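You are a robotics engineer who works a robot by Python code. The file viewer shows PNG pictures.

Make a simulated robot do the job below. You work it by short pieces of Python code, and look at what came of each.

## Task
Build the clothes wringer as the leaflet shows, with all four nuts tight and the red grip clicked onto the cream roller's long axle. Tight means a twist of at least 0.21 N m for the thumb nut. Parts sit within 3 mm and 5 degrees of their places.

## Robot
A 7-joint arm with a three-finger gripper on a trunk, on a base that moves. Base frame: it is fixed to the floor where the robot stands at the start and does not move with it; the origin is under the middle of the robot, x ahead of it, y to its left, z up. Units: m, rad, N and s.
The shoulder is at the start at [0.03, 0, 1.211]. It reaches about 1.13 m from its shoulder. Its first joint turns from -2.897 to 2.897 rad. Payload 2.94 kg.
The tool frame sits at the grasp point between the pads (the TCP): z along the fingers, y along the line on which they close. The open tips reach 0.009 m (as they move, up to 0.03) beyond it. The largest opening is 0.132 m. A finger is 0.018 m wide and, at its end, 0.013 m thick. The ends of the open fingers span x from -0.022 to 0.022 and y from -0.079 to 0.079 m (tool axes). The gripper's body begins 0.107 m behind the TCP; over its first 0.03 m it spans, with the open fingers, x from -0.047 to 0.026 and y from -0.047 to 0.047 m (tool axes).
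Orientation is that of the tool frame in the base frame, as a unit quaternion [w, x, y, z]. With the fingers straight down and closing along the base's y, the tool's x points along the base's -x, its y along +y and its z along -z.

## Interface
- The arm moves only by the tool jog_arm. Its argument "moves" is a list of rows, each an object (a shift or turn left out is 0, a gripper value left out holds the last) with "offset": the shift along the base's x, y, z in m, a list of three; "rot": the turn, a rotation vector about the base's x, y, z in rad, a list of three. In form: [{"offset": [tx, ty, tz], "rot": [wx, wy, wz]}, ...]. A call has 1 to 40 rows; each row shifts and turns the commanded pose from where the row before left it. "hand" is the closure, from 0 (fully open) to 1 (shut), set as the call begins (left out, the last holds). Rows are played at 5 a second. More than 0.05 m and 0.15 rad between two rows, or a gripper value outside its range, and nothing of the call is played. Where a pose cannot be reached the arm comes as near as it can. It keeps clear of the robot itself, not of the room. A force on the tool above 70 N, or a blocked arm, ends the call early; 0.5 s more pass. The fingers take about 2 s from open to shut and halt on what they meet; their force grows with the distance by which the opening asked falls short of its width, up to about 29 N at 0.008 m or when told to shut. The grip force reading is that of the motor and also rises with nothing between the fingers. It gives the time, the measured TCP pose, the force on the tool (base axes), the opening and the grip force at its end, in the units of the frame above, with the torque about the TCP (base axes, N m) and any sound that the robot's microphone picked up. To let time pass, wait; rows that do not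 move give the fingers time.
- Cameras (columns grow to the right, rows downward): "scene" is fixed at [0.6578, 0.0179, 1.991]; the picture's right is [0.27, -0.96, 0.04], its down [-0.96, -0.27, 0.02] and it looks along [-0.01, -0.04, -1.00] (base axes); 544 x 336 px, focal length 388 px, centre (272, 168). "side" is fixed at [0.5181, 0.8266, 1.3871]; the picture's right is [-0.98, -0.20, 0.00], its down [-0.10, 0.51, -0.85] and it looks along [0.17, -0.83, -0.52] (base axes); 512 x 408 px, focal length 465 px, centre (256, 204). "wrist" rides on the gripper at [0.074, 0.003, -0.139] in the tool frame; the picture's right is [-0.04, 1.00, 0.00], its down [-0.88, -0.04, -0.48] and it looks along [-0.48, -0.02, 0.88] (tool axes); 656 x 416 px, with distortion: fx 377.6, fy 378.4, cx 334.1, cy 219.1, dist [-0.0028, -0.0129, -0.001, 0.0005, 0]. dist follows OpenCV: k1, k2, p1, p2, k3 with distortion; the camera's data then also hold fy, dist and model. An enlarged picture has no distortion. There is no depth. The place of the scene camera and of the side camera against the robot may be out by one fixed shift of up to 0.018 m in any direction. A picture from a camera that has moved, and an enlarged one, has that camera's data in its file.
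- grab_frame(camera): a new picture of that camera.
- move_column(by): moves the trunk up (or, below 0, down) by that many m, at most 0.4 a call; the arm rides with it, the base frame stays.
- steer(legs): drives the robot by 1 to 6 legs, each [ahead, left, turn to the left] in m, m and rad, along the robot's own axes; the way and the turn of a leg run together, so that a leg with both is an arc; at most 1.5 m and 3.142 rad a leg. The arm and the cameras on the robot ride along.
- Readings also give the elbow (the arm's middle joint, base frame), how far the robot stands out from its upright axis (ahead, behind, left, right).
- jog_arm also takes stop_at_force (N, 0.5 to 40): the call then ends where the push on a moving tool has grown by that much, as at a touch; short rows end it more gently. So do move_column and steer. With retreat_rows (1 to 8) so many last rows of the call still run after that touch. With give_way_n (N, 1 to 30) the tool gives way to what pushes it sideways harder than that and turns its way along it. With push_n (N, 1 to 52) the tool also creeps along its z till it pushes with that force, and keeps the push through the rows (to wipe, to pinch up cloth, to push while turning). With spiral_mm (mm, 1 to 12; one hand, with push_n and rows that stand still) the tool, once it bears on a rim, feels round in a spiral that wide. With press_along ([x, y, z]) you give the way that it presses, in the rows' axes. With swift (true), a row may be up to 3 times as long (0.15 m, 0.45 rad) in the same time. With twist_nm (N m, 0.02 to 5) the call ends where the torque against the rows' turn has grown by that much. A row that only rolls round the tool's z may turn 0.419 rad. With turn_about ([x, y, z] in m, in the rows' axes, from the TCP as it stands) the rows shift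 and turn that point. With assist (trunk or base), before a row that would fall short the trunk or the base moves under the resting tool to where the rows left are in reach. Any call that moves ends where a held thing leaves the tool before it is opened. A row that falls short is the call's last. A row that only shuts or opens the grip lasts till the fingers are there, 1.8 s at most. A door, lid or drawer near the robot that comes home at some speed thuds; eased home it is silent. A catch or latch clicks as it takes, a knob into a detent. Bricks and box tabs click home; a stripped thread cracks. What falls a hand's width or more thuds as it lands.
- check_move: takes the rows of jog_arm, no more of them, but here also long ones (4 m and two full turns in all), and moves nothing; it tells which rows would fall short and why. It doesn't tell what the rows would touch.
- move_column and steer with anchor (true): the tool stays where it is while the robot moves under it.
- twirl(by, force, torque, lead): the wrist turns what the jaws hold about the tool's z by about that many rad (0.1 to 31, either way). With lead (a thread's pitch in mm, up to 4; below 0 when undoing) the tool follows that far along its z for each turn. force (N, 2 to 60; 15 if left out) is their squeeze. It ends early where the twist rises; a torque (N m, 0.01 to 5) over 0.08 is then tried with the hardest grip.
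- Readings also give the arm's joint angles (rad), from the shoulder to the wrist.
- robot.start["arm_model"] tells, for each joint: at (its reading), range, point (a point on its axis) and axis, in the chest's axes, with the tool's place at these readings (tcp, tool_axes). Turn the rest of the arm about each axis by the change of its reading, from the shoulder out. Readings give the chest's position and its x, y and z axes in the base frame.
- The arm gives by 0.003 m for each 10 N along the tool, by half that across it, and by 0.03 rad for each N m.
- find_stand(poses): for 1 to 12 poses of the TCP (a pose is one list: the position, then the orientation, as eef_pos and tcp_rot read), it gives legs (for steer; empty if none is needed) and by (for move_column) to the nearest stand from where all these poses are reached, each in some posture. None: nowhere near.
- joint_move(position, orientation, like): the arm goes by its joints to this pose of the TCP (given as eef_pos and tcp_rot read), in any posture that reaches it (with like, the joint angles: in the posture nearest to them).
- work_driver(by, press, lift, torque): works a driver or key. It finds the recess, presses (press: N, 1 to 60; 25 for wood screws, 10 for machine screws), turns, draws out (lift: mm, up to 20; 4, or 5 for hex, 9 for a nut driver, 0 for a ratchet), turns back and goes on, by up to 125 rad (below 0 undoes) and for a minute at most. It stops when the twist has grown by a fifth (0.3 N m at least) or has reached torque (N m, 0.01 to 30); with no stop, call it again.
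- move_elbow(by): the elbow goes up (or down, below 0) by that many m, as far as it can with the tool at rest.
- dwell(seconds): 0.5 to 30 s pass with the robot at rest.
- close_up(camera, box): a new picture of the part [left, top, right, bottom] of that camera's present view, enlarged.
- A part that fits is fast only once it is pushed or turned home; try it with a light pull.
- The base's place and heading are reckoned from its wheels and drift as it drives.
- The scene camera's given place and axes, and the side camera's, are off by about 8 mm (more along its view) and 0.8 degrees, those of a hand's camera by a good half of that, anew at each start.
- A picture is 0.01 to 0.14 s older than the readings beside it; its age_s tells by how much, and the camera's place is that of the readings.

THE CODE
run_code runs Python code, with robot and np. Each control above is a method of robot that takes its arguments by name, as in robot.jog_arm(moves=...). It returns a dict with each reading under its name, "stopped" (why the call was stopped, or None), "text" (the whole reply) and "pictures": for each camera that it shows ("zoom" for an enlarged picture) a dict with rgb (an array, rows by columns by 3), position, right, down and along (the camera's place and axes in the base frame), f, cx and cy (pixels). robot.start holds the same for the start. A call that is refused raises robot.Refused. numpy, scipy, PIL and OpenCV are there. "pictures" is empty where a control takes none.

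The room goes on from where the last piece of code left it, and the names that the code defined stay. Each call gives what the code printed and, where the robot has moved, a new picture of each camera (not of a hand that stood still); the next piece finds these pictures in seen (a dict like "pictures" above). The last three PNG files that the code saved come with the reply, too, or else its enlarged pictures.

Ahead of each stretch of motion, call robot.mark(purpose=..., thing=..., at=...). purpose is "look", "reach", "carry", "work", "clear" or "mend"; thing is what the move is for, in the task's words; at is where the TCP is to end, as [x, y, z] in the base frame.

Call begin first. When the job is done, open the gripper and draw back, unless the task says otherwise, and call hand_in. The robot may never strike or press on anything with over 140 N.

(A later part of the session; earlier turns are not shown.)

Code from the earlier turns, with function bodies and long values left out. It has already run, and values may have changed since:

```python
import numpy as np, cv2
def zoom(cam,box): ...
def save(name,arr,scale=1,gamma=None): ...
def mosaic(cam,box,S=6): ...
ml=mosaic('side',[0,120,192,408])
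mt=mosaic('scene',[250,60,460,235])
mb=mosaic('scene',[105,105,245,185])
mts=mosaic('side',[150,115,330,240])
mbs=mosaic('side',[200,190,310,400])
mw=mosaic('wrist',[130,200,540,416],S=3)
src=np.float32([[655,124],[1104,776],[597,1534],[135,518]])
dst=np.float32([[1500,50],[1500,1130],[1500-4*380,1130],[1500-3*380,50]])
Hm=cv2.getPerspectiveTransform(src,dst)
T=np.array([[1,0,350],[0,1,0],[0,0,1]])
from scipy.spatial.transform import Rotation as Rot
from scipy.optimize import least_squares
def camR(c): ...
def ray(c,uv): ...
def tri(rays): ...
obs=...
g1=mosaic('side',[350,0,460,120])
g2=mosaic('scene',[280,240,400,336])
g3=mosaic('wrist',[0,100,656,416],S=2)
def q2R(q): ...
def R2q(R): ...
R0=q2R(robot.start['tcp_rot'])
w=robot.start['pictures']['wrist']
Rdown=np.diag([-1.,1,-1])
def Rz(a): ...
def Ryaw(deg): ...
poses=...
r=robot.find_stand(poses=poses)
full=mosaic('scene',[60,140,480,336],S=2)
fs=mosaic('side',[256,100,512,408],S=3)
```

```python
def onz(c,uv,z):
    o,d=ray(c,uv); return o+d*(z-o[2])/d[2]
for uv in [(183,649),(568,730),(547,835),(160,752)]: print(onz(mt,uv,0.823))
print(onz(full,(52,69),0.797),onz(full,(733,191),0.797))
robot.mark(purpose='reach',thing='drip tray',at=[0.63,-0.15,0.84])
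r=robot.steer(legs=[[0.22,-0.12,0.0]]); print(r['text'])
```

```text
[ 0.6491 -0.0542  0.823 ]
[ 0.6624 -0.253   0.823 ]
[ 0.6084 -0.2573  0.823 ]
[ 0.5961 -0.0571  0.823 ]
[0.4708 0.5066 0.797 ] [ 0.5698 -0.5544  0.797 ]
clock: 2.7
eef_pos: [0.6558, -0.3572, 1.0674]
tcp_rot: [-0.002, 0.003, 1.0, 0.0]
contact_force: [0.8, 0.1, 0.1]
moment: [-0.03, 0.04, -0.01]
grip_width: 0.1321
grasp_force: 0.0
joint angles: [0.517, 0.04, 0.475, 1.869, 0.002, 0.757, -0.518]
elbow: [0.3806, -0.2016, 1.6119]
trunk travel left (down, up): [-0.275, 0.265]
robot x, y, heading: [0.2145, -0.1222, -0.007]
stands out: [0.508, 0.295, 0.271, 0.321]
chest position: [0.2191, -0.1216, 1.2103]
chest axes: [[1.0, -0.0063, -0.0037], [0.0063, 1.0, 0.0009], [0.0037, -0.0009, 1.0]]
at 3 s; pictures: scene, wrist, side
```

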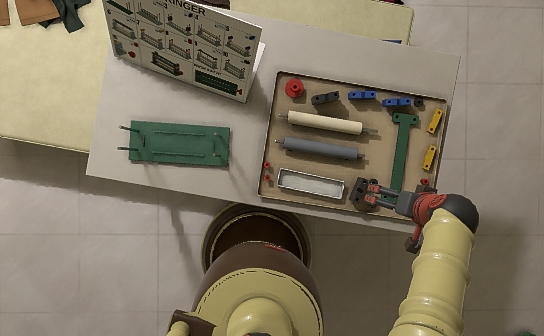

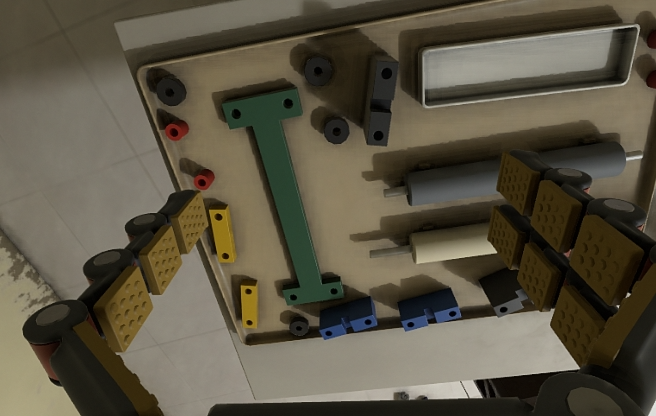

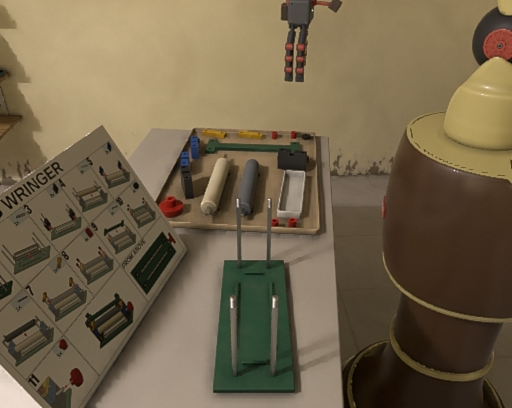

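```python
last=r
z=zoom('wrist',[200,80,309,149]); print({a:b for a,b in z.items() if a!='rgb'},z['rgb'].shape)
z=zoom('wrist',[200,80,309,149]); print({a:b for a,b in z.items() if a!='rgb'})
print({a:b for a,b in seen['wrist'].items() if a!='rgb'})
R0=q2R(r['tcp_rot']); w=seen['wrist']
print(R0.T@(w['position']-np.array(r['eef_pos']))); print(camR(w)@R0)
g=robot.grab_frame(camera='wrist'); print(g['text'],g.keys())
w1=mosaic('wrist',[120,20,656,360],S=3); save('w1.png',w1['rgb'],gamma=0.7)
s1g=mosaic('side',[260,0,350,90],S=6); save('s1g.png',s1g['rgb'],gamma=0.7)
```

```text
{'position': array([ 0.582 , -0.3544,  1.2059]), 'right': array([0.0485, 0.9988, 0.0007]), 'down': array([ 0.8797, -0.0429,  0.4736]), 'along': array([ 0.4731, -0.0223, -0.8808]), 'f': 2268.3, 'cx': 806.8, 'cy': 836.1, 'age_s': 0.051} (418, 656, 3)
{'position': array([ 0.582 , -0.3544,  1.2059]), 'right': array([0.0485, 0.9988, 0.0007]), 'down': array([ 0.8797, -0.0429,  0.4736]), 'along': array([ 0.4731, -0.0223, -0.8808]), 'f': 2268.3, 'cx': 806.8, 'cy': 836.1, 'age_s': 0.051}
{'position': array([ 0.582 , -0.3544,  1.2059]), 'right': array([0.0485, 0.9988, 0.0007]), 'down': array([ 0.8797, -0.0429,  0.4736]), 'along': array([ 0.4731, -0.0223, -0.8808]), 'f': 377.6, 'cx': 334.1, 'cy': 219.1, 'fy': 378.4, 'dist': array([-0.0028, -0.0129, -0.001 ,  0.0005,  0.    ]), 'model': 'radial', 'age_s': 0.051}
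[ 0.0744  0.0024 -0.1382]
[[-0.0424  0.9991 -0.0009]
 [-0.878  -0.0377 -0.4771]
 [-0.4767 -0.0195  0.8788]]
taken dict_keys(['stopped', 'text', 'taken', 'pictures'])
at 3 s; pictures: w1.png, s1g.png
```

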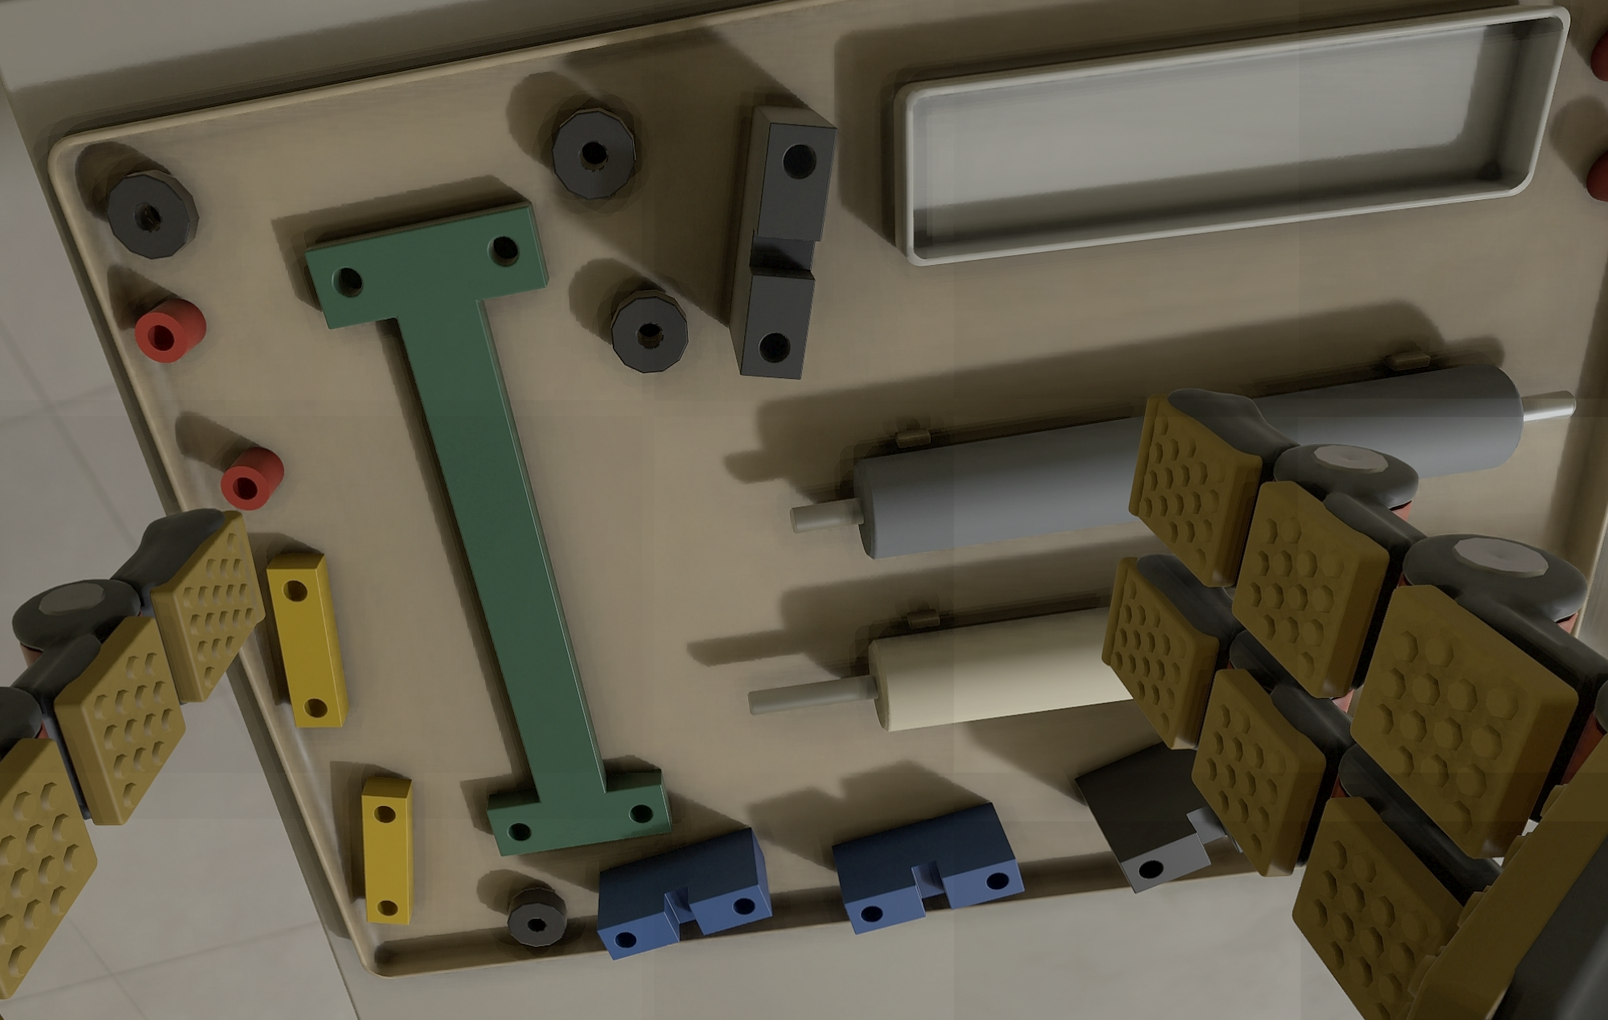

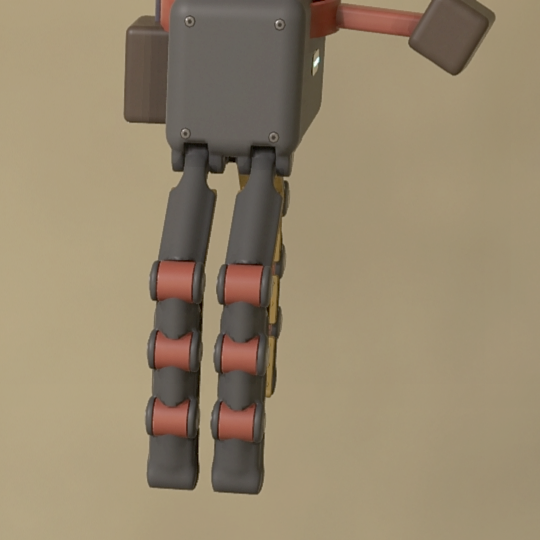

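```python
from scipy.ndimage import map_coordinates, gaussian_filter
def proj(c,P):
    q=(np.atleast_2d(P)-c['position'])@camR(c).T
    uv=np.c_[c['cx']+c['f']*q[:,0]/q[:,2],c['cy']+c['f']*q[:,1]/q[:,2]]
    return uv[0] if np.ndim(P)==1 else uv
def limg(c):
    if '_l' not in c:
        c['_l']=gaussian_filter(np.sqrt(c['rgb'].astype(np.float32)+4),(0.8,0.8,0))
    return c['_l']
def circ(c,uv,z,rad,w=None,n=48,iters=3,normal=None,P=None,arc=None):
    "refine the image of a level circle; returns uv of centre, radius, rms"
    L=limg(c); uv=np.array(uv,float); s=1.
    if P is None: P=onz(c,uv,z)
    th=np.linspace(0,2*np.pi,n,endpoint=False)
    if normal is None: e1,e2=np.array([1.,0,0]),np.array([0,1.,0])
    else:
        e1=np.cross(normal,[0.3,0.5,0.8]);e1/=np.linalg.norm(e1);e2=np.cross(normal,e1)
    E=proj(c,P+rad*(np.outer(np.cos(th),e1)+np.outer(np.sin(th),e2)))-proj(c,P)
    T=np.roll(E,-1,0)-np.roll(E,1,0); N=np.c_[T[:,1],-T[:,0]]; N/=np.linalg.norm(N,axis=1)[:,None]
    N*=np.sign((N*E).sum(1))[:,None]
    if arc is not None:
        k=(N@np.array(arc[:2]))>arc[2]; E=E[k];N=N[k]
    rp=np.linalg.norm(E,axis=1).min()
    if w is None: w=max(2.5,0.3*rp)
    for it in range(iters):
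        t=np.arange(-w,w+.01,0.25)
        pts=uv+s*E[:,None,:]+t[None,:,None]*N[:,None,:]
        prof=np.stack([map_coordinates(L[...,k],[pts[...,1],pts[...,0]],order=1,mode='nearest') for k in range(3)],-1)
        g=np.linalg.norm(np.gradient(prof,axis=1),axis=2)*np.exp(-0.5*(t/w)**2)
        d=t[g.argmax(1)]; wt=np.sqrt(np.minimum(g.max(1)/np.median(g.max(1)),1))
        A=np.c_[N,(N*E).sum(1)]
        sol=least_squares(lambda x:wt*(A@x-d),[0,0,0.],loss='cauchy',f_scale=0.5)
        uv=uv+sol.x[:2]; s+=sol.x[2]; w=max(1.5,w*0.6)
    return uv,rad*s,float(np.median(np.abs(A@sol.x-d)))
def sheet(items,name,half=40,cols=10,sc=2,gamma=0.55):
    tiles=[]
    for c,uv,z,rad,lab in items:
        M=np.array([[sc,0,sc*(half-uv[0])],[0,sc,sc*(half-uv[1])]],float)
        t=cv2.warpAffine(c['rgb'],M,(2*half*sc,2*half*sc),flags=cv2.INTER_CUBIC)
        t=(255*(t/255.)**gamma).astype(np.uint8).copy()
        P=onz(c,uv,z); th=np.linspace(0,2*np.pi,20,endpoint=False)
        for p in (proj(c,P+rad*np.c_[np.cos(th),np.sin(th),0*th])-uv+half)*sc: cv2.circle(t,(int(round(p[0])),int(round(p[1]))),1,(0,255,0),-1)
        cv2.putText(t,lab,(2,12),0,0.45,(255,255,255),1); tiles.append(t)
    while len(tiles)%cols: tiles.append(0*tiles[0])
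    save(name,np.vstack([np.hstack(tiles[i:i+cols]) for i in range(0,len(tiles),cols)]))
for k,uv in dict(n4=(147,215),s4=(161,337),s3=(245,488),t4=(347,281),t3=(502,251),n2=(594,153),n1=(650,336),kB2=(799,160),kB1=(774,346),yB2=(296,591),yB1=(315,708),yA2=(384,814),yA1=(387,907),t2=(519,831),t1=(641,814),bB2=(625,939),bB1=(744,906),bA2=(871,913),bA1=(997,881),kA2=(1150,869)).items(): obs[k].append((w1,uv))
obs['n3']=[(mt,(1014,253)),(w1,(536,925))]
for nm,c in dict(mt=mt,mts=mts,mb=mb,mbs=mbs,mw=mw,w1=w1).items(): c['name']=nm
mt['cam']=mb['cam']='scene'; mts['cam']=mbs['cam']='side'; mw['cam']='w0'; w1['cam']='wrist'
items=[];OB={}
for k,o in obs.items():
    p,_=tri([ray(c,uv) for c,uv in o]); OB[k]=[]
    for c,uv in o:
        if k[0] in 'pc': OB[k].append((c,np.array(uv,float),1.0)); continue
        rad=0.0135 if k[0]=='n' else 0.005
        if k[0]=='n' and c['cam']=='side': rad=0.004
        u,rr,e=circ(c,uv,p[2],rad,w=3)
        OB[k].append((c,u,0.5 if k[0]!='n' else 1.0)); items.append((c,u,p[2],rr,'%s %s %.1f'%(k,c['name'],rr*2000)))
sheet(items,'sheet.png',half=40,cols=11)
```

```text
at 3 s; pictures: sheet.png
```

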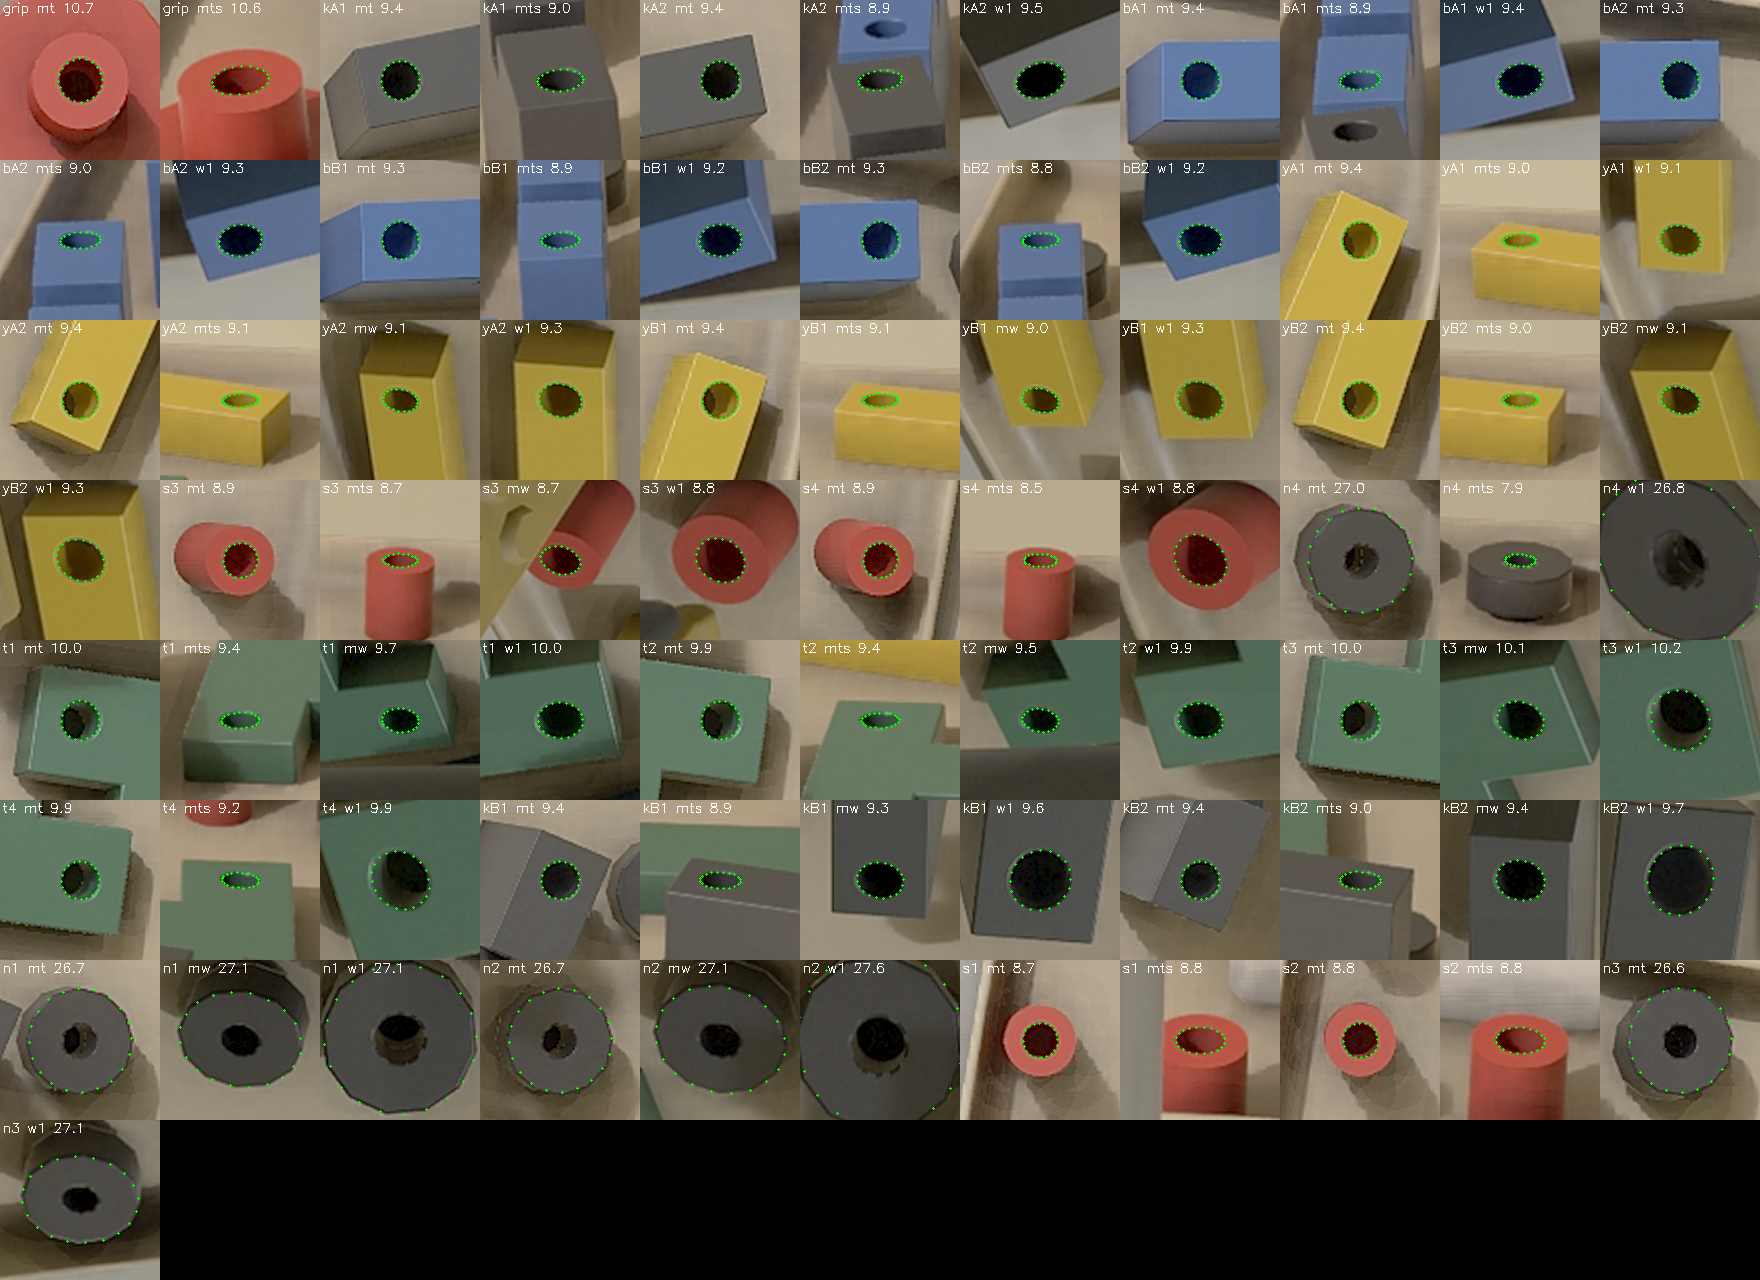

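```python
NOM=[]  # samples of nominal camera mount in the tool frame
def addnom(r,w):
    R0=q2R(r['tcp_rot']); NOM.append((R0.T@(w['position']-np.array(r['eef_pos'])),camR(w)@R0))
addnom(robot.start,robot.start['pictures']['wrist']); addnom(last,w1)
tN=np.array([0.074,0.003,-0.139]); RN=Rot.from_matrix([n[1] for n in NOM]).mean().as_matrix()
def handpose(c):
    "tool pose that belongs to a wrist picture's reported camera pose"
    p,R=c.get('p0',c['position']),c.get('R0',None)
    if R is None: R=camR(c)
    Rt=R.T@RN
    return np.array(p)-Rt@tN,Rt
CAL={'scene':np.zeros(6),'side':np.zeros(6),'wrist':np.zeros(6),'w0':np.zeros(6)}
def raw(c):
    if 'p0' not in c: c['p0']=np.array(c['position'],float); c['R0']=camR(c)
def truepose(c,cal,dv=None):
    raw(c); k=c['cam']
    if k in('scene','side'):
        x=cal[k]; return c['p0']+x[:3],c['R0']@Rot.from_rotvec(x[3:]).as_matrix().T
    x=cal['wrist']; pt,Rt=handpose(c)
    p=c['p0']+Rt@x[:3]; R=c['R0']@Rot.from_rotvec(Rt@x[3:]).as_matrix().T
    if k=='w0': dv=cal['w0']
    if dv is not None: p=p+dv[:3]; R=R@Rot.from_rotvec(dv[3:]).as_matrix().T
    return p,R
def fix(c,dv=None):
    p,R=truepose(c,CAL,dv); c['position']=p; c['right'],c['down'],c['along']=R; return c
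PT={k:tri([ray(c,uv) for c,uv,s in o])[0] for k,o in OB.items()}
HOB=[] # (picture, point in tool frame, uv, sigma)
LEVEL=[['kA1','kA2','kB1','kB2'],['bA1','bA2','bB1','bB2'],['yA1','yA2','yB1','yB2'],['t1','t2','t3','t4'],['s1','s2','s3','s4'],['n1','n2','n3','n4'],['pLF','pLN','pRF','pRN'],['cLF','cLN','cRF','cRN']]
DV={}
def BA(sp=0.0004,sr=0.0008,verbose=True):
    keys=list(OB); views=[]
    for o in OB.values():
        for c,uv,s in o:
            if not any(c is v for v in views): views.append(c)
    for c,P,uv,s in HOB:
        if not any(c is v for v in views): views.append(c)
    wv=[v for v in views if v['cam']=='wrist']; ck=['scene','side','wrist','w0']
    vi={id(v):i for i,v in enumerate(views)}
    I=np.array([(vi[id(c)],j) for j,k in enumerate(keys) for c,uv,s in OB[k]]); UV=np.array([uv for k in keys for c,uv,s in OB[k]]); SG=np.array([s for k in keys for c,uv,s in OB[k]])
    F=np.array([[v['f'],v['cx'],v['cy']] for v in views])
    x0=np.r_[np.concatenate([CAL[k] for k in ck]),np.zeros(6*len(wv)),np.concatenate([PT[k] for k in keys])]
    def un(x):
        cal={k:x[6*i:6*i+6] for i,k in enumerate(ck)}
        dv={id(v):x[24+6*i:30+6*i] for i,v in enumerate(wv)}
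        return cal,dv,x[24+6*len(wv):].reshape(-1,3)
    def res(x,parts=False):
        cal,dv,P=un(x); po=[truepose(v,cal,dv.get(id(v))) for v in views]
        pp=np.array([a for a,b in po]);RR=np.array([b for a,b in po])
        q=np.einsum('nij,nj->ni',RR[I[:,0]],P[I[:,1]]-pp[I[:,0]]); f=F[I[:,0]]
        e=(f[:,1:]+f[:,:1]*q[:,:2]/q[:,2:]-UV)
        eh=[]
        for c,Pt,uv,s in HOB:
            pt,Rt=handpose(c); p,R=truepose(c,cal); q=R@(pt+Rt@Pt-p)
            eh.append((np.array([c['cx'],c['cy']])+c['f']*q[:2]/q[2]-uv)/s)
        if parts: return e,eh
        out=[(e/SG[:,None]).ravel()]+eh
        for k in('scene','side'): out+=[cal[k][:3]/0.015,cal[k][3:]/0.014]
        out+=[cal['wrist'][:3]/0.004,cal['wrist'][3:]/0.007,cal['w0']/np.array([.01,.01,.001,.002,.002,.01])]
        for v in wv: out.append(dv[id(v)]/np.array([sp]*3+[sr]*3))
        for g in LEVEL:
            z=np.array([P[keys.index(k),2] for k in g if k in keys]); out.append((z-z.mean())/0.0002)
        return np.concatenate(out)
    s=least_squares(res,x0,loss='soft_l1',x_scale=0.001,max_nfev=40)
    cal,dv,P=un(s.x)
    for k in ck: CAL[k]=cal[k].copy()
    for j,k in enumerate(keys): PT[k]=P[j].copy()
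    e,eh=res(s.x,True)
    for v in views: fix(v,dv.get(id(v)))
    if verbose:
        sd=np.sqrt(np.diag(np.linalg.inv(s.jac.T@s.jac)))
        for i,k in enumerate(ck): print(k,CAL[k]*1000,'+-',(sd[6*i:6*i+6]*1000).round(1))
        for i,v in enumerate(views):
            m=I[:,0]==i
            if m.any(): print(v['name'],m.sum(),'rms px %.2f'%np.sqrt((e[m]**2).mean()),(dv[id(v)]*1000).round(2) if id(v) in dv else '')
        bad=[(keys[j],views[i]['name'],e[n].round(1)) for n,(i,j) in enumerate(I) if np.abs(e[n]).max()>3*SG[n]]
        print('bad',bad); 
        if eh: print('hand',np.array(eh).round(1).tolist())
BA()
for k in PT: print(k,PT[k])
gp=mosaic('wrist',[150,180,230,260],S=6); gq=mosaic('wrist',[470,140,570,270],S=6)
save('pad1.png',gp['rgb'],gamma=0.6); save('pad2.png',gq['rgb'],gamma=0.6)
```

```text
scene [ 2.5326 -9.0831  7.3378 -1.5824 -3.8413  4.4297] +- [4.7 5.3 9.  1.9 2.2 5.5]
side [ 5.0087 -0.974  -1.0397  0.7087  5.0944  6.2804] +- [ 7.1 12.4  4.3  0.7  1.   5.5]
wrist [ 0.5224  0.6263  0.3998  3.9786 -3.097   1.0536] +- [3.8 4.  3.8 1.5 2.  5.5]
w0 [ 1.5296 -1.4839 -0.0235  0.1995 -1.0843  2.3184] +- [2.5 1.9 0.8 1.4 1.4 1.1]
mt 25 rms px 0.23 
mts 21 rms px 0.07 
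w1 21 rms px 0.31 [-0.01  0.01 -0.   -0.08  0.12 -0.03]
mw 11 rms px 0.18 
mb 8 rms px 0.70 
mbs 8 rms px 0.40 
bad []
grip [ 0.9041 -0.0397  0.828 ]
kA1 [ 0.886  -0.1117  0.8479]
kA2 [ 0.9121 -0.1616  0.848 ]
bA1 [ 0.9319 -0.2176  0.8304]
bA2 [ 0.9485 -0.2714  0.8304]
bB1 [ 0.9414 -0.3279  0.8304]
bB2 [ 0.9592 -0.3813  0.8304]
yA1 [ 0.9583 -0.4943  0.8058]
yA2 [ 0.9025 -0.4867  0.8058]
yB1 [ 0.8443 -0.5069  0.8058]
yB2 [ 0.788  -0.5046  0.8058]
s3 [ 0.7406 -0.5127  0.8119]
s4 [ 0.6825 -0.5299  0.8119]
n4 [ 0.6428 -0.5262  0.8061]
t1 [ 0.9093 -0.3718  0.8036]
t2 [ 0.9172 -0.4276  0.8037]
t3 [ 0.6605 -0.4071  0.8036]
t4 [ 0.6683 -0.4629  0.8036]
kB1 [ 0.686  -0.3176  0.8479]
kB2 [ 0.6301 -0.3106  0.848 ]
n1 [ 0.6918 -0.3579  0.8061]
n2 [ 0.6305 -0.3736  0.8062]
s1 [ 0.6555 -0.0238  0.8119]
s2 [ 0.6171 -0.0355  0.8118]
pLF [0.645  0.3812 0.9575]
pLN [0.59   0.3694 0.9576]
pRF [0.6973 0.1359 0.9576]
pRN [0.6421 0.1242 0.9576]
cLF [0.6708 0.4107 0.7982]
cLN [0.5541 0.3859 0.7982]
cRF [0.7335 0.1177 0.7981]
cRN [0.6164 0.0925 0.7981]
n3 [ 0.9722 -0.4248  0.8061]
at 3 s; pictures: pad1.png, pad2.png
```

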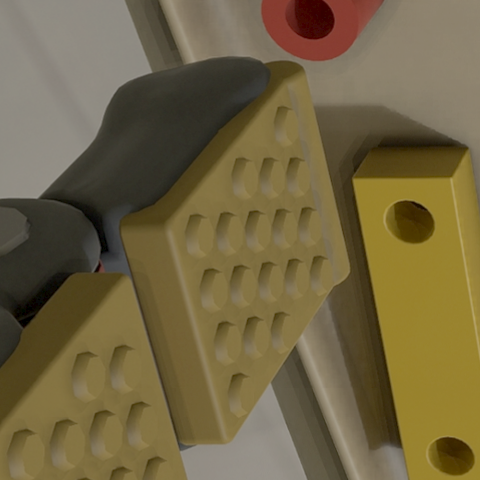

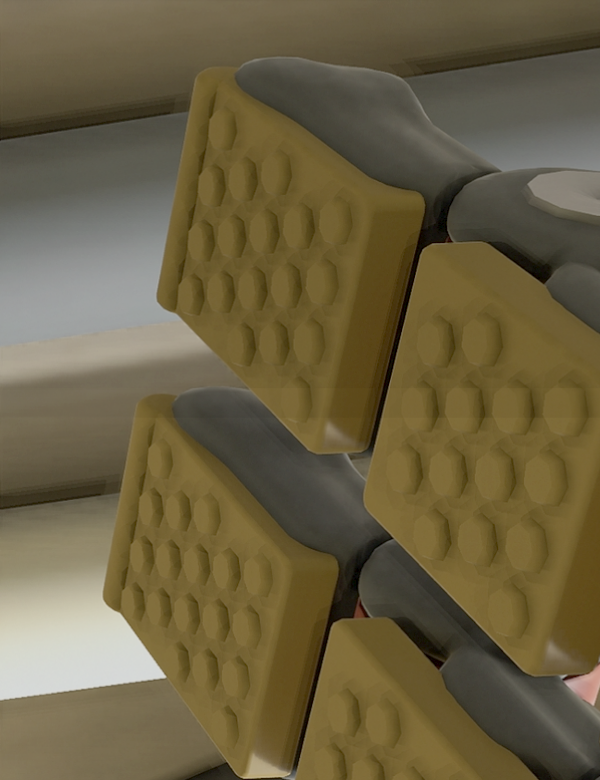

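```python
for nm,c in dict(gp=gp,gq=gq).items(): c['name']=nm; c['cam']='wrist'
HOB[:]=[(gp,np.array([.009,-.066,.009]),np.array([305,64.]),6),(gp,np.array([-.009,-.066,.009]),np.array([350,278.]),6),
 (gq,np.array([.022,.066,.009]),np.array([196,70.]),6),(gq,np.array([.004,.066,.009]),np.array([156,306.]),6),
 (gq,np.array([-.004,.066,.009]),np.array([137,397.]),6),(gq,np.array([-.022,.066,.009]),np.array([103,606.]),6)]
BA()
from scipy.spatial.transform import Slerp
def wpic(): 
    w=robot.grab_frame(camera='wrist')['pictures']['wrist']; w['cam']='wrist'; return w
def now(): return handpose(wpic())
def yawof(R): return np.degrees(np.arctan2(-R[0,1],R[1,1]))
def rows_for(wps,v=0.04,w=0.13,blend=0.04,start=None,ease=True):
    "wps: list of (p,R); a rounded path with soft start and end"
    p0,R0=start or now()
    Ps=[np.array(p0)]+[np.array(p,float) for p,R in wps]; Rs=[R0]
    for p,R in wps: Rs.append(Rs[-1] if R is None else R)
    cost=[max(np.linalg.norm(Ps[i+1]-Ps[i])/v,Rot.from_matrix(Rs[i+1]@Rs[i].T).magnitude()/w,1e-6) for i in range(len(wps))]
    T=np.r_[0,np.cumsum(cost)]; sl=Slerp(T,Rot.from_matrix(Rs)); Ps=np.array(Ps)
    lin=lambda t:np.array([np.interp(t,T,Ps[:,k]) for k in range(3)]).T
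    def pos(t):
        for i in range(1,len(T)-1):
            b=min(blend/v,cost[i-1]/2,cost[i]/2)
            if abs(t-T[i])<b:
                s=(t-T[i]+b)/(2*b); return (1-s)**2*lin(T[i]-b)+2*s*(1-s)*Ps[i]+s*s*lin(T[i]+b)
        return lin(t)
    n=int(np.ceil(T[-1]+(1.0 if ease else 0)))
    wt=np.ones(n)
    if ease and n>=3: wt[0]=0.55; wt[-1]=0.45
    ts=np.r_[0,np.cumsum(wt)]/wt.sum()*T[-1]; ts[-1]=T[-1]
    PP=np.array([pos(t) for t in ts]); RR=sl(np.clip(ts,0,T[-1]))
    return [dict(offset=[float(a) for a in PP[i+1]-PP[i]],rot=[float(a) for a in (RR[i+1]*RR[i].inv()).as_rotvec()]) for i in range(n)]
def report(r):
    global last
    last=r; w=wpic(); addnom(r,w); p,R=handpose(w)
    tl=Rot.from_matrix(R@Ryaw(yawof(R)).T).as_rotvec()
    print('t',r['clock'],'p',p,'yaw %.2f'%yawof(R),'tilt',(tl[:2]*1000).round(1),'F',r['contact_force'],'M',r['moment'],'w',r['grip_width'],'g',r['grasp_force'],'stop:',r['stopped'])
    ex=[l for l in r['text'].split('\n') if not any(l.startswith(k) for k in ['clock','eef_pos','tcp_rot','contact_force','moment','grip_width','grasp_force','joint angles','elbow','trunk travel','robot x','stands out','chest'])]
    if ex: print('   ',ex)
    return r
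def go(wps,v=0.04,w=0.13,blend=0.04,pad=0,ease=True,**kw):
    rows=rows_for(wps,v,w,blend,ease=ease)+[dict(offset=[0,0,0])]*pad
    return report(robot.jog_arm(moves=rows,**kw))
zt=PT['t1'][2]-0.012+0.022
cs=np.array([onz(mt,uv,zt) for uv in [(183,649),(568,730),(547,835),(160,752)]]); print(cs,cs.mean(0))
dc=cs.mean(0)
rows=rows_for([([dc[0],dc[1],0.90],Ryaw(-86))])
print(len(rows),robot.check_move(moves=rows)['text'])
robot.mark(purpose='reach',thing='drip tray',at=[float(dc[0]),float(dc[1]),0.83])
r=go([([dc[0],dc[1],0.90],Ryaw(-86))],hand=0.45); print(r['text'])
```

```text
scene [ -0.1047 -13.9507  15.605   -1.8436  -3.7243   6.8317] +- [2.9 4.8 9.4 1.9 2.2 3.2]
side [-0.0184 -4.5888  5.7577  0.6173  5.1274  8.6777] +- [ 3.9 13.8  2.6  0.7  1.   3.2]
wrist [ 2.5518 -5.5384 -6.1763  4.2014 -2.8971 -1.3876] +- [0.4 0.5 0.5 1.5 2.  3.1]
w0 [ 0.6871 -1.6878 -0.0339  0.2734 -1.1464  2.2596] +- [2.6 1.7 0.8 1.5 1.4 1.1]
mt 25 rms px 0.24 
mts 21 rms px 0.07 
w1 21 rms px 0.32 [-0.    0.01 -0.01 -0.02  0.11 -0.06]
mw 11 rms px 0.18 
mb 8 rms px 0.69 
mbs 8 rms px 0.40 
bad []
hand [[-0.5, 0.7], [0.1, -0.1], [0.2, 0.1], [-0.1, -0.4], [0.2, 0.5], [-0.1, -0.8]]
[[ 0.6538 -0.0716  0.8192]
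 [ 0.6687 -0.2737  0.8192]
 [ 0.6138 -0.2785  0.8192]
 [ 0.6    -0.0749  0.8192]] [ 0.6341 -0.1747  0.8192]
13 every row is in reach
t 6.6 p [ 0.6329 -0.1736  0.9009] yaw -86.04 tilt [-1.6  2.7] F [-0.5, -0.2, -0.7] M [0.05, -0.02, -0.02] w 0.0726 g 0.2 stop: None
    ["joints allow a turn about the tool's z of: [1.571, -4.363]"]
clock: 6.6
eef_pos: [0.6332, -0.1736, 0.9005]
tcp_rot: [0.0, 0.683, 0.731, -0.001]
contact_force: [-0.5, -0.2, -0.7]
moment: [0.05, -0.02, -0.02]
grip_width: 0.0726
grasp_force: 0.2
joint angles: [0.129, 0.124, 0.717, 1.988, -0.002, 0.311, 1.368]
elbow: [0.4651, -0.1531, 1.5514]
joints allow a turn about the tool's z of: [1.571, -4.363]
trunk travel left (down, up): [-0.275, 0.265]
robot x, y, heading: [0.2144, -0.1222, -0.007]
stands out: [0.478, 0.295, 0.273, 0.27]
chest position: [0.2196, -0.1203, 1.2105]
chest axes: [[1.0, -0.0063, -0.0036], [0.0063, 1.0, -0.0004], [0.0036, 0.0004, 1.0]]
at 7 s; pictures: scene, wrist, side
```

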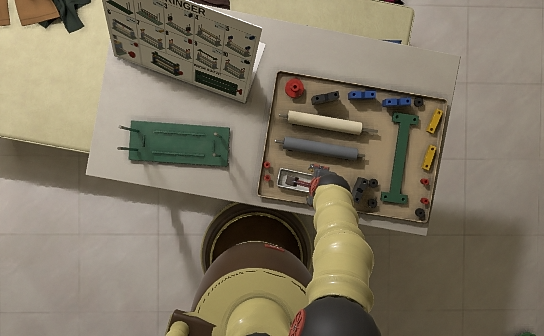

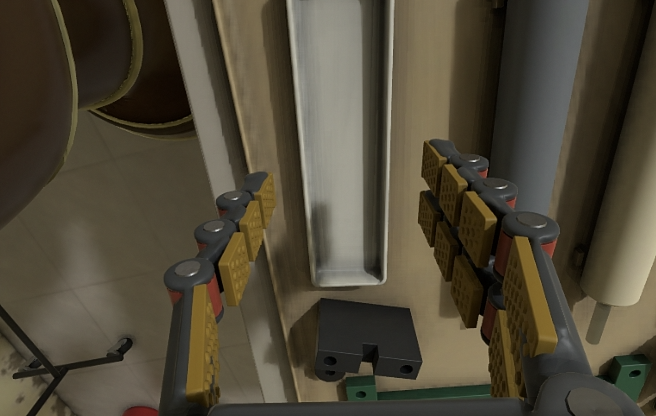

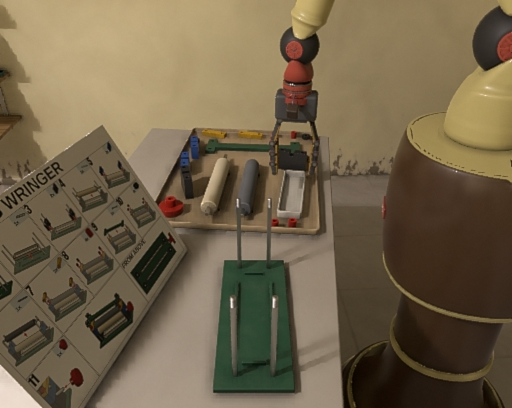

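```python
VW={}
def wmos(name,box=[0,0,656,416],S=3):
    c=mosaic('wrist',box,S=S); c['name']=name; c['cam']='wrist'; fix(c); VW[name]=c; return c
def smos(name,box,cam='side',S=6):
    c=mosaic(cam,box,S=S); c['name']=name; c['cam']=cam; fix(c); return c
RAD=dict(k=0.0047,b=0.00465,y=0.00465,t=0.005,s=0.0044,n=0.0135,g=0.0053)
def addobs(c,keys,w=6,show=True,sig=0.7,init={}):
    items=[]
    for k in keys:
        uv0=proj(c,PT[k]); uv=init.get(k,uv0)
        u,rr,e=circ(c,uv,PT[k][2],RAD[k[0]],w=w,iters=4,P=PT[k])
        print(k,'pred',uv0.round(1),'shift',(u-uv0).round(1),'d %.1f'%(rr*2000),'e %.2f'%e)
        OB[k]=[o for o in OB[k] if o[0] is not c]+[(c,u,sig)]; items.append((c,u,PT[k][2],rr,k))
    if show: sheet(items,'sheet.png',half=50,cols=min(8,len(items)),sc=1)
def draw(c,name,pts=(),lines=(),crop=None,scale=1,gamma=0.65):
    t=(255*(c['rgb']/255.)**gamma).astype(np.uint8).copy()
    o=np.zeros(2)
    if crop is not None: t=t[crop[1]:crop[3],crop[0]:crop[2]]; o=np.array(crop[:2],float)
    t=cv2.resize(t,None,fx=scale,fy=scale,interpolation=cv2.INTER_CUBIC if scale>=1 else cv2.INTER_AREA)
    f=lambda P:tuple(int(round(a*16)) for a in (proj(c,np.array(P))-o+0.5)*scale-0.5)
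    for P in pts: cv2.circle(t,f(P),24,(0,255,0),-1,cv2.LINE_AA,4)
    for L in lines:
        for a,b in zip(L[:-1],L[1:]): cv2.line(t,f(a),f(b),(255,0,255),1,cv2.LINE_AA,4)
    if name: save(name,t)
    return t
w2=wmos('w2')
draw(w2,'w2.png',pts=list(PT.values()),lines=[list(cs)+[cs[0]]],crop=[600,0,1968,1248])
s2=smos('s2',[255,110,335,230]); draw(s2,'s2.png',pts=list(PT.values()),lines=[list(cs)+[cs[0]]],scale=1.5)
```

```text
at 7 s; pictures: w2.png, s2.png
```

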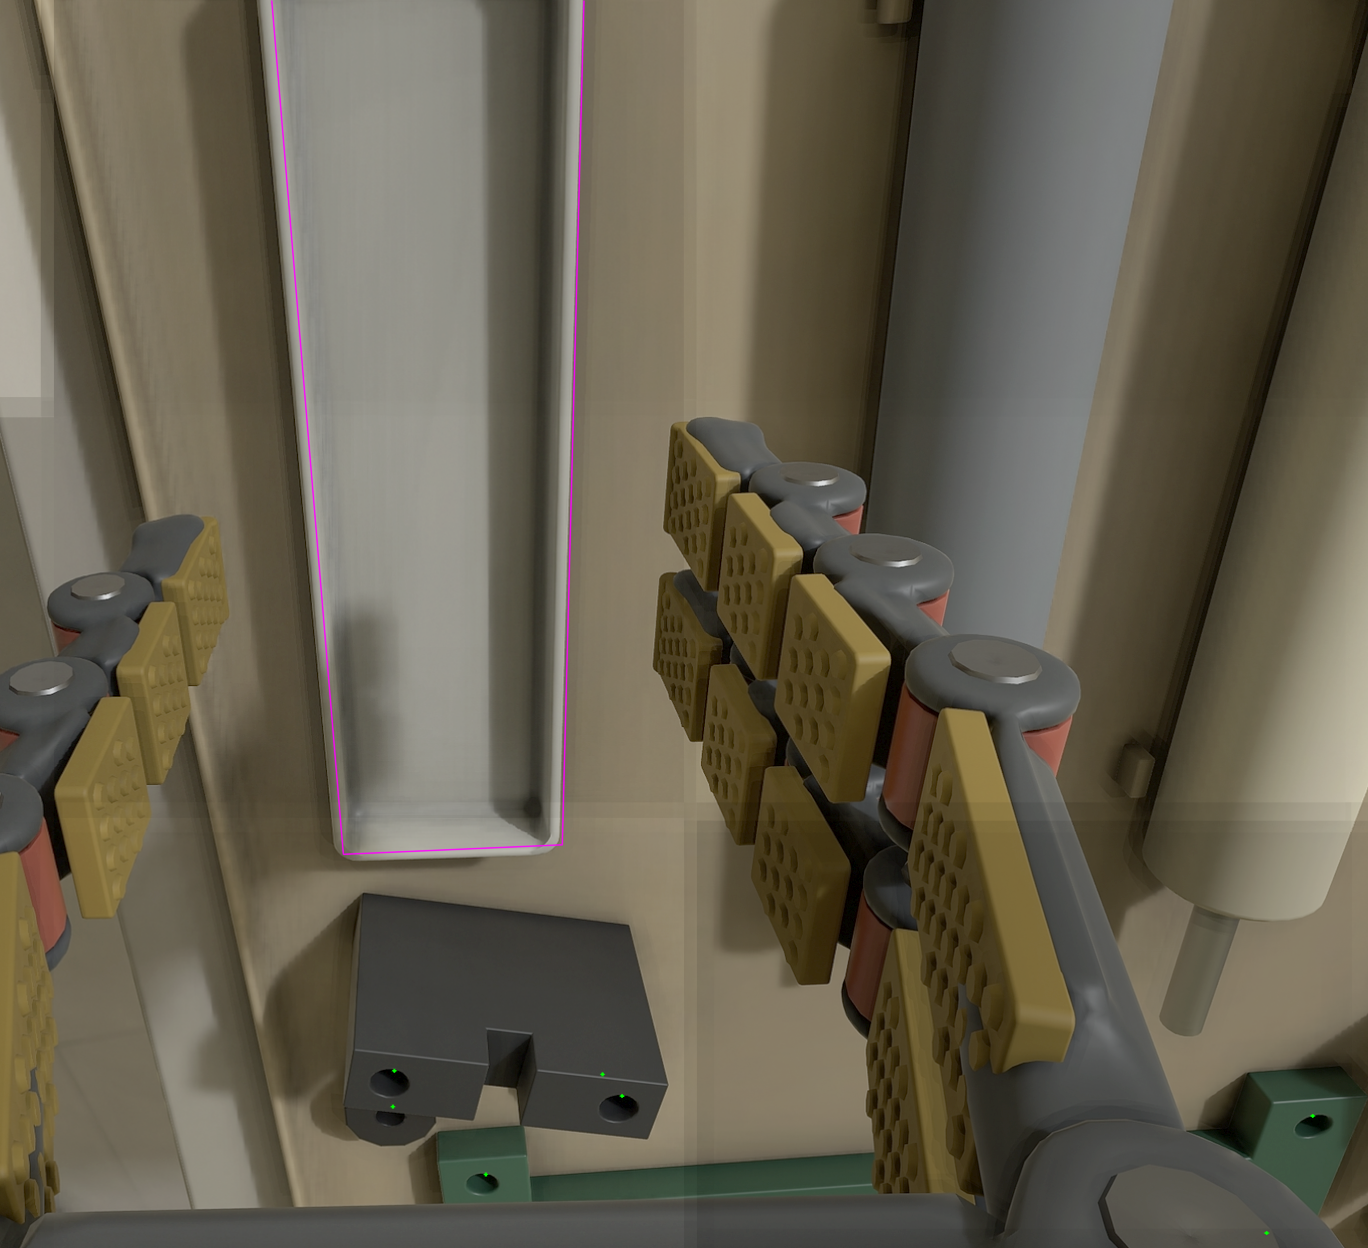

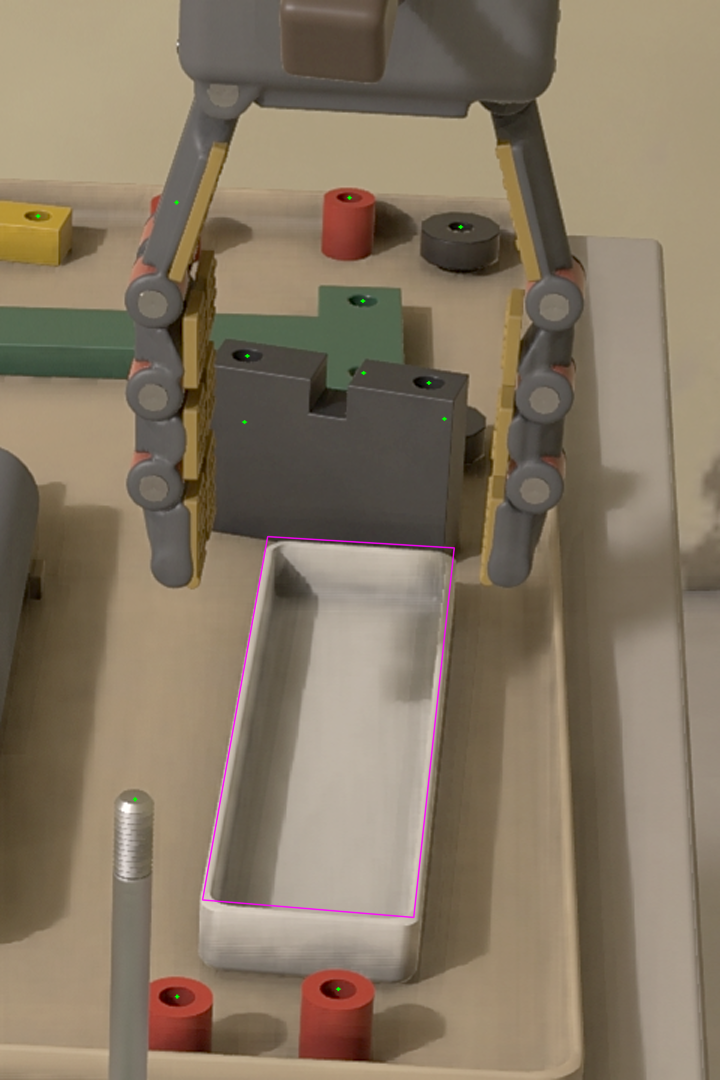

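```python
addobs(w2,['kB1','kB2','t3','t1'],w=4,init=dict(kB2=(990,1082),kB1=(1219,1108),t3=(1082,1183),t1=(1912,1124)))
BA()
for k in ['kB1','t1','pLF','pLN','pRF','pRN','cLF','s1','n1']: print(k,PT[k])
print(np.linalg.norm(PT['pLF']-PT['pLN']),np.linalg.norm(PT['pLF']-PT['pRF']),np.linalg.norm(PT['t1']-PT['t3']))
fix(s2);fix(w2)
pt,Rt=handpose(w2)
def toolpt(c,uv,axis,val,hp):
    o,d=ray(c,uv); o=hp[1].T@(o-hp[0]); d=hp[1].T@d
    return o+d*(val-o[axis])/d[axis]
for uv,y in [((672,422),.0363),((663,533),.0363),((660,574),.0363),((653,668),.0363),((218,517),-.0363),((230,616),-.0363)]:
    print('wrist',toolpt(w2,(uv[0]+600,uv[1]),1,y,(pt,Rt)))
for uv,x in [((200,588),.022),((481,584),.009),((153,487),.0235),((153,396),.0235),((153,304),.0235),((534,489),.0105),((545,399),.0105),((554,306),.0105),((222,96),.0235)]:
    print('side',toolpt(s2,(uv[0]/1.5,uv[1]/1.5),0,x,(pt,Rt)))
```

```text
kB1 pred [1221.5 1095.5] shift [-3.4 12.3] d 9.4 e 0.02
kB2 pred [ 993.9 1070.2] shift [-4.7 12.3] d 9.4 e 0.22
t3 pred [1085.4 1174. ] shift [-3.5  9.3] d 9.9 e 0.01
t1 pred [1912.2 1115.4] shift [ 0.3 10.1] d 10.0 e 0.24
scene [ -1.8407 -17.2116   9.2147  -1.485   -4.087    8.4272] +- [2.5 2.  2.8 1.6 1.9 2.8]
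side [ -1.5133 -14.6752   4.6274   0.6531   5.0509  10.3055] +- [3.2 3.  1.5 0.7 0.9 2.8]
wrist [ 2.5475 -5.4834 -6.0623  4.6265 -3.3393 -2.7233] +- [0.4 0.4 0.5 1.1 1.6 2.7]
w0 [ 2.2411 -2.9741  0.0946  0.5821 -1.1621  2.5098] +- [0.9 0.9 0.8 1.4 1.3 1. ]
mt 25 rms px 0.23 
mts 21 rms px 0.07 
w1 21 rms px 0.31 [-0.21  0.19  0.25  0.27  0.04  0.11]
mw 11 rms px 0.18 
w2 4 rms px 0.23 [ 0.21 -0.16 -0.29  0.06  0.13  0.03]
mb 8 rms px 0.70 
mbs 8 rms px 0.40 
bad []
hand [[-0.8, 0.4], [-0.2, -0.3], [0.1, 0.2], [-0.2, -0.2], [0.1, 0.6], [-0.3, -0.7]]
kB1 [ 0.6831 -0.3235  0.8571]
t1 [ 0.9052 -0.3764  0.8131]
pLF [0.6395 0.3708 0.9659]
pLN [0.5849 0.3589 0.966 ]
pRF [0.6924 0.1272 0.966 ]
pRN [0.6377 0.1154 0.966 ]
cLF [0.6651 0.4002 0.8076]
s1 [ 0.6516 -0.0316  0.8212]
n1 [ 0.689  -0.3635  0.8155]
0.05583236064722172 0.2492814522945235 0.24977845936389798
wrist [0.0228 0.0363 0.0263]
wrist [0.0041 0.0363 0.0268]
wrist [-0.0032  0.0363  0.0268]
wrist [-0.0211  0.0363  0.0268]
wrist [ 0.0089 -0.0363  0.029 ]
wrist [-0.009  -0.0363  0.0284]
side [0.022  0.0362 0.0297]
side [ 0.009  -0.0368  0.0298]
side [0.0235 0.0491 0.0003]
side [ 0.0235  0.0496 -0.0257]
side [ 0.0235  0.0501 -0.0513]
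side [ 0.0105 -0.0487  0.0002]
side [ 0.0105 -0.0498 -0.0256]
side [ 0.0105 -0.0503 -0.0515]
side [ 0.0235  0.0342 -0.1079]
at 7 s; pictures: sheet.png
```

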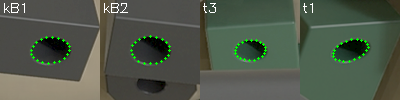

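```python
def tip(w): return -0.029+np.sqrt(0.059**2-(w/2+0.0135-0.034)**2)
def H(w): return float(np.clip(1-w/0.132,0,1))
def vert(c,uv,P):
    o,d=ray(c,uv); return tri([(o,d),(np.array(P),np.array([0,0,1.]))])[0][2]
top=onz(w2,(956,1050),PT['kB1'][2]); print('floor',vert(w2,(963,894),top))
top=onz(w2,(1267,1084),PT['kB1'][2]); print('floor',vert(w2,(1229,925),top))
def edgefit(model,x0,views,w=6,iters=4,sig=None,verbose=True):
    "model(x)-> list of (A,B) 3D segments; views: list of (picture,[segment indices])"
    x=np.array(x0,float)
    for it in range(iters):
        data=[]
        for c,idx in views:
            L=limg(c); segs=model(x) if model.__code__.co_argcount==1 else model(x,c)
            for i in idx:
                A,B=segs[i]; s=np.linspace(0.04,0.96,24); P=A+np.outer(s,B-A)
                q=(P-c['position'])@camR(c)[2]; uv=proj(c,P)
                k=(q>0.02)&(uv[:,0]>w)&(uv[:,1]>w)&(uv[:,0]<L.shape[1]-w)&(uv[:,1]<L.shape[0]-w)
                if k.sum()<3: continue
                uv=uv[k]; s=s[k]; t_=uv[-1]-uv[0]; n=np.array([t_[1],-t_[0]])/np.linalg.norm(t_)
                t=np.arange(-w,w+.01,0.25); pts=uv[:,None,:]+t[None,:,None]*n
                prof=np.stack([map_coordinates(L[...,j],[pts[...,1],pts[...,0]],order=1,mode='nearest') for j in range(3)],-1)
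                g=np.linalg.norm(np.gradient(prof,axis=1),axis=2)*np.exp(-0.5*(t/w)**2)
                data.append((c,i,s,n,uv@n+t[g.argmax(1)]))
        def res(x,parts=False):
            out=[]
            for c,i,s,n,d in data:
                A,B=(model(x) if model.__code__.co_argcount==1 else model(x,c))[i]; out.append(proj(c,A+np.outer(s,B-A))@n-d)
            if parts: return out
            if sig is not None: out.append((x-np.array(x0))/np.array(sig))
            return np.concatenate(out)
        x=least_squares(res,x,loss='cauchy',f_scale=0.7,x_scale=0.001).x; w=max(2,w*0.65)
    if verbose: print([(d[0]['name'],d[1],round(float(np.median(e)),1),round(float(np.median(np.abs(e))),1)) for d,e in zip(data,res(x,True))])
    return x
def frame(deg): a=np.radians(deg); return np.array([np.cos(a),np.sin(a),0]),np.array([-np.sin(a),np.cos(a),0])
def rect(x,inset=0.006):
    c=np.array(x[:3]); e1,e2=frame(np.degrees(x[3])); a,b=x[4]/2,x[5]/2; i=inset
    return [(c+a*e1-(b-i)*e2,c+a*e1+(b-i)*e2),(c-a*e1-(b-i)*e2,c-a*e1+(b-i)*e2),(c+b*e2-(a-i)*e1,c+b*e2+(a-i)*e1),(c-b*e2-(a-i)*e1,c-b*e2+(a-i)*e1)]
cs=np.array([onz(mt,uv,0.820) for uv in [(183,649),(568,730),(547,835),(160,752)]]); print(cs.mean(0))
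mdl=lambda x:rect(x)
xd=edgefit(mdl,[*cs.mean(0),np.radians(4.2),0.055,0.204],[(mt,[0,1,2,3]),(w2,[0,1,3]),(w1,[0,2,3]),(mts,[0,3])],w=5)
print(xd,np.degrees(xd[3]))
WC=np.mean([PT[k] for k in ['pLF','pLN','pRF','pRN']],0); uu=PT['pLF']+PT['pLN']-PT['pRF']-PT['pRN']; WY=np.degrees(np.arctan2(-uu[0],uu[1])); V,U=frame(WY); print(WC,WY)
def wl(P): d=np.array(P)-WC; return np.array([d@U,d@V,P[2]])
for uv in [(289,153),(606,176),(289,161),(606,183),(281,279),(597,299),(281,286),(597,307),(231,181),(241,182),(650,211),(659,212)]: print(uv,wl(onz(mb,uv,0.8076+0.005)))
for k in ['cLF','cLN','cRF','cRN','pLF','pLN','pRF','pRN']: print(k,wl(PT[k]))
a=draw(mt,None,lines=rect(xd),crop=[130,620,600,860],scale=2); save('a.png',a)
draw(w2,'b.png',lines=rect(xd),crop=[800,0,1300,1000])
```

```text
floor 0.8019193115917097
floor 0.8018733989655811
[ 0.6332 -0.1765  0.82  ]
[('mt', 0, 0.3, 0.3), ('mt', 1, 0.2, 0.2), ('mt', 2, -1.0, 1.0), ('mt', 3, 0.0, 0.0), ('w2', 0, 0.0, 0.0), ('w2', 1, -0.0, 0.0), ('w2', 3, 0.0, 0.1), ('w1', 0, -0.5, 0.5), ('w1', 2, 0.3, 0.3), ('w1', 3, -0.2, 0.2), ('mts', 0, 0.0, 0.0), ('mts', 3, 0.5, 0.5)]
[ 0.6328 -0.1762  0.8209  0.0721  0.056   0.203 ] 4.132746780263671
[0.6386 0.243  0.966 ] 12.241429332049245
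(289, 153) [0.079  0.0333 0.8126]
(606, 176) [-0.08    0.0332  0.8126]
(289, 161) [0.0787 0.0293 0.8126]
(606, 183) [-0.0803  0.0297  0.8126]
(281, 279) [ 0.079  -0.0302  0.8126]
(597, 299) [-0.0796 -0.0292  0.8126]
(281, 286) [ 0.0787 -0.0337  0.8126]
(597, 307) [-0.0799 -0.0332  0.8126]
(231, 181) [0.1069 0.0172 0.8126]
(241, 182) [0.1019 0.0171 0.8126]
(650, 211) [-0.1033  0.0172  0.8126]
(659, 212) [-0.1079  0.017   0.8126]
cLF [0.148  0.0592 0.8076]
cLN [ 0.148  -0.0595  0.8077]
cRF [-0.1498  0.0595  0.8075]
cRN [-0.1501 -0.0596  0.8075]
pLF [0.1246 0.0279 0.9659]
pLN [ 0.1246 -0.0279  0.966 ]
pRF [-0.1247  0.028   0.966 ]
pRN [-0.1246 -0.028   0.966 ]
at 7 s; pictures: a.png, b.png
```

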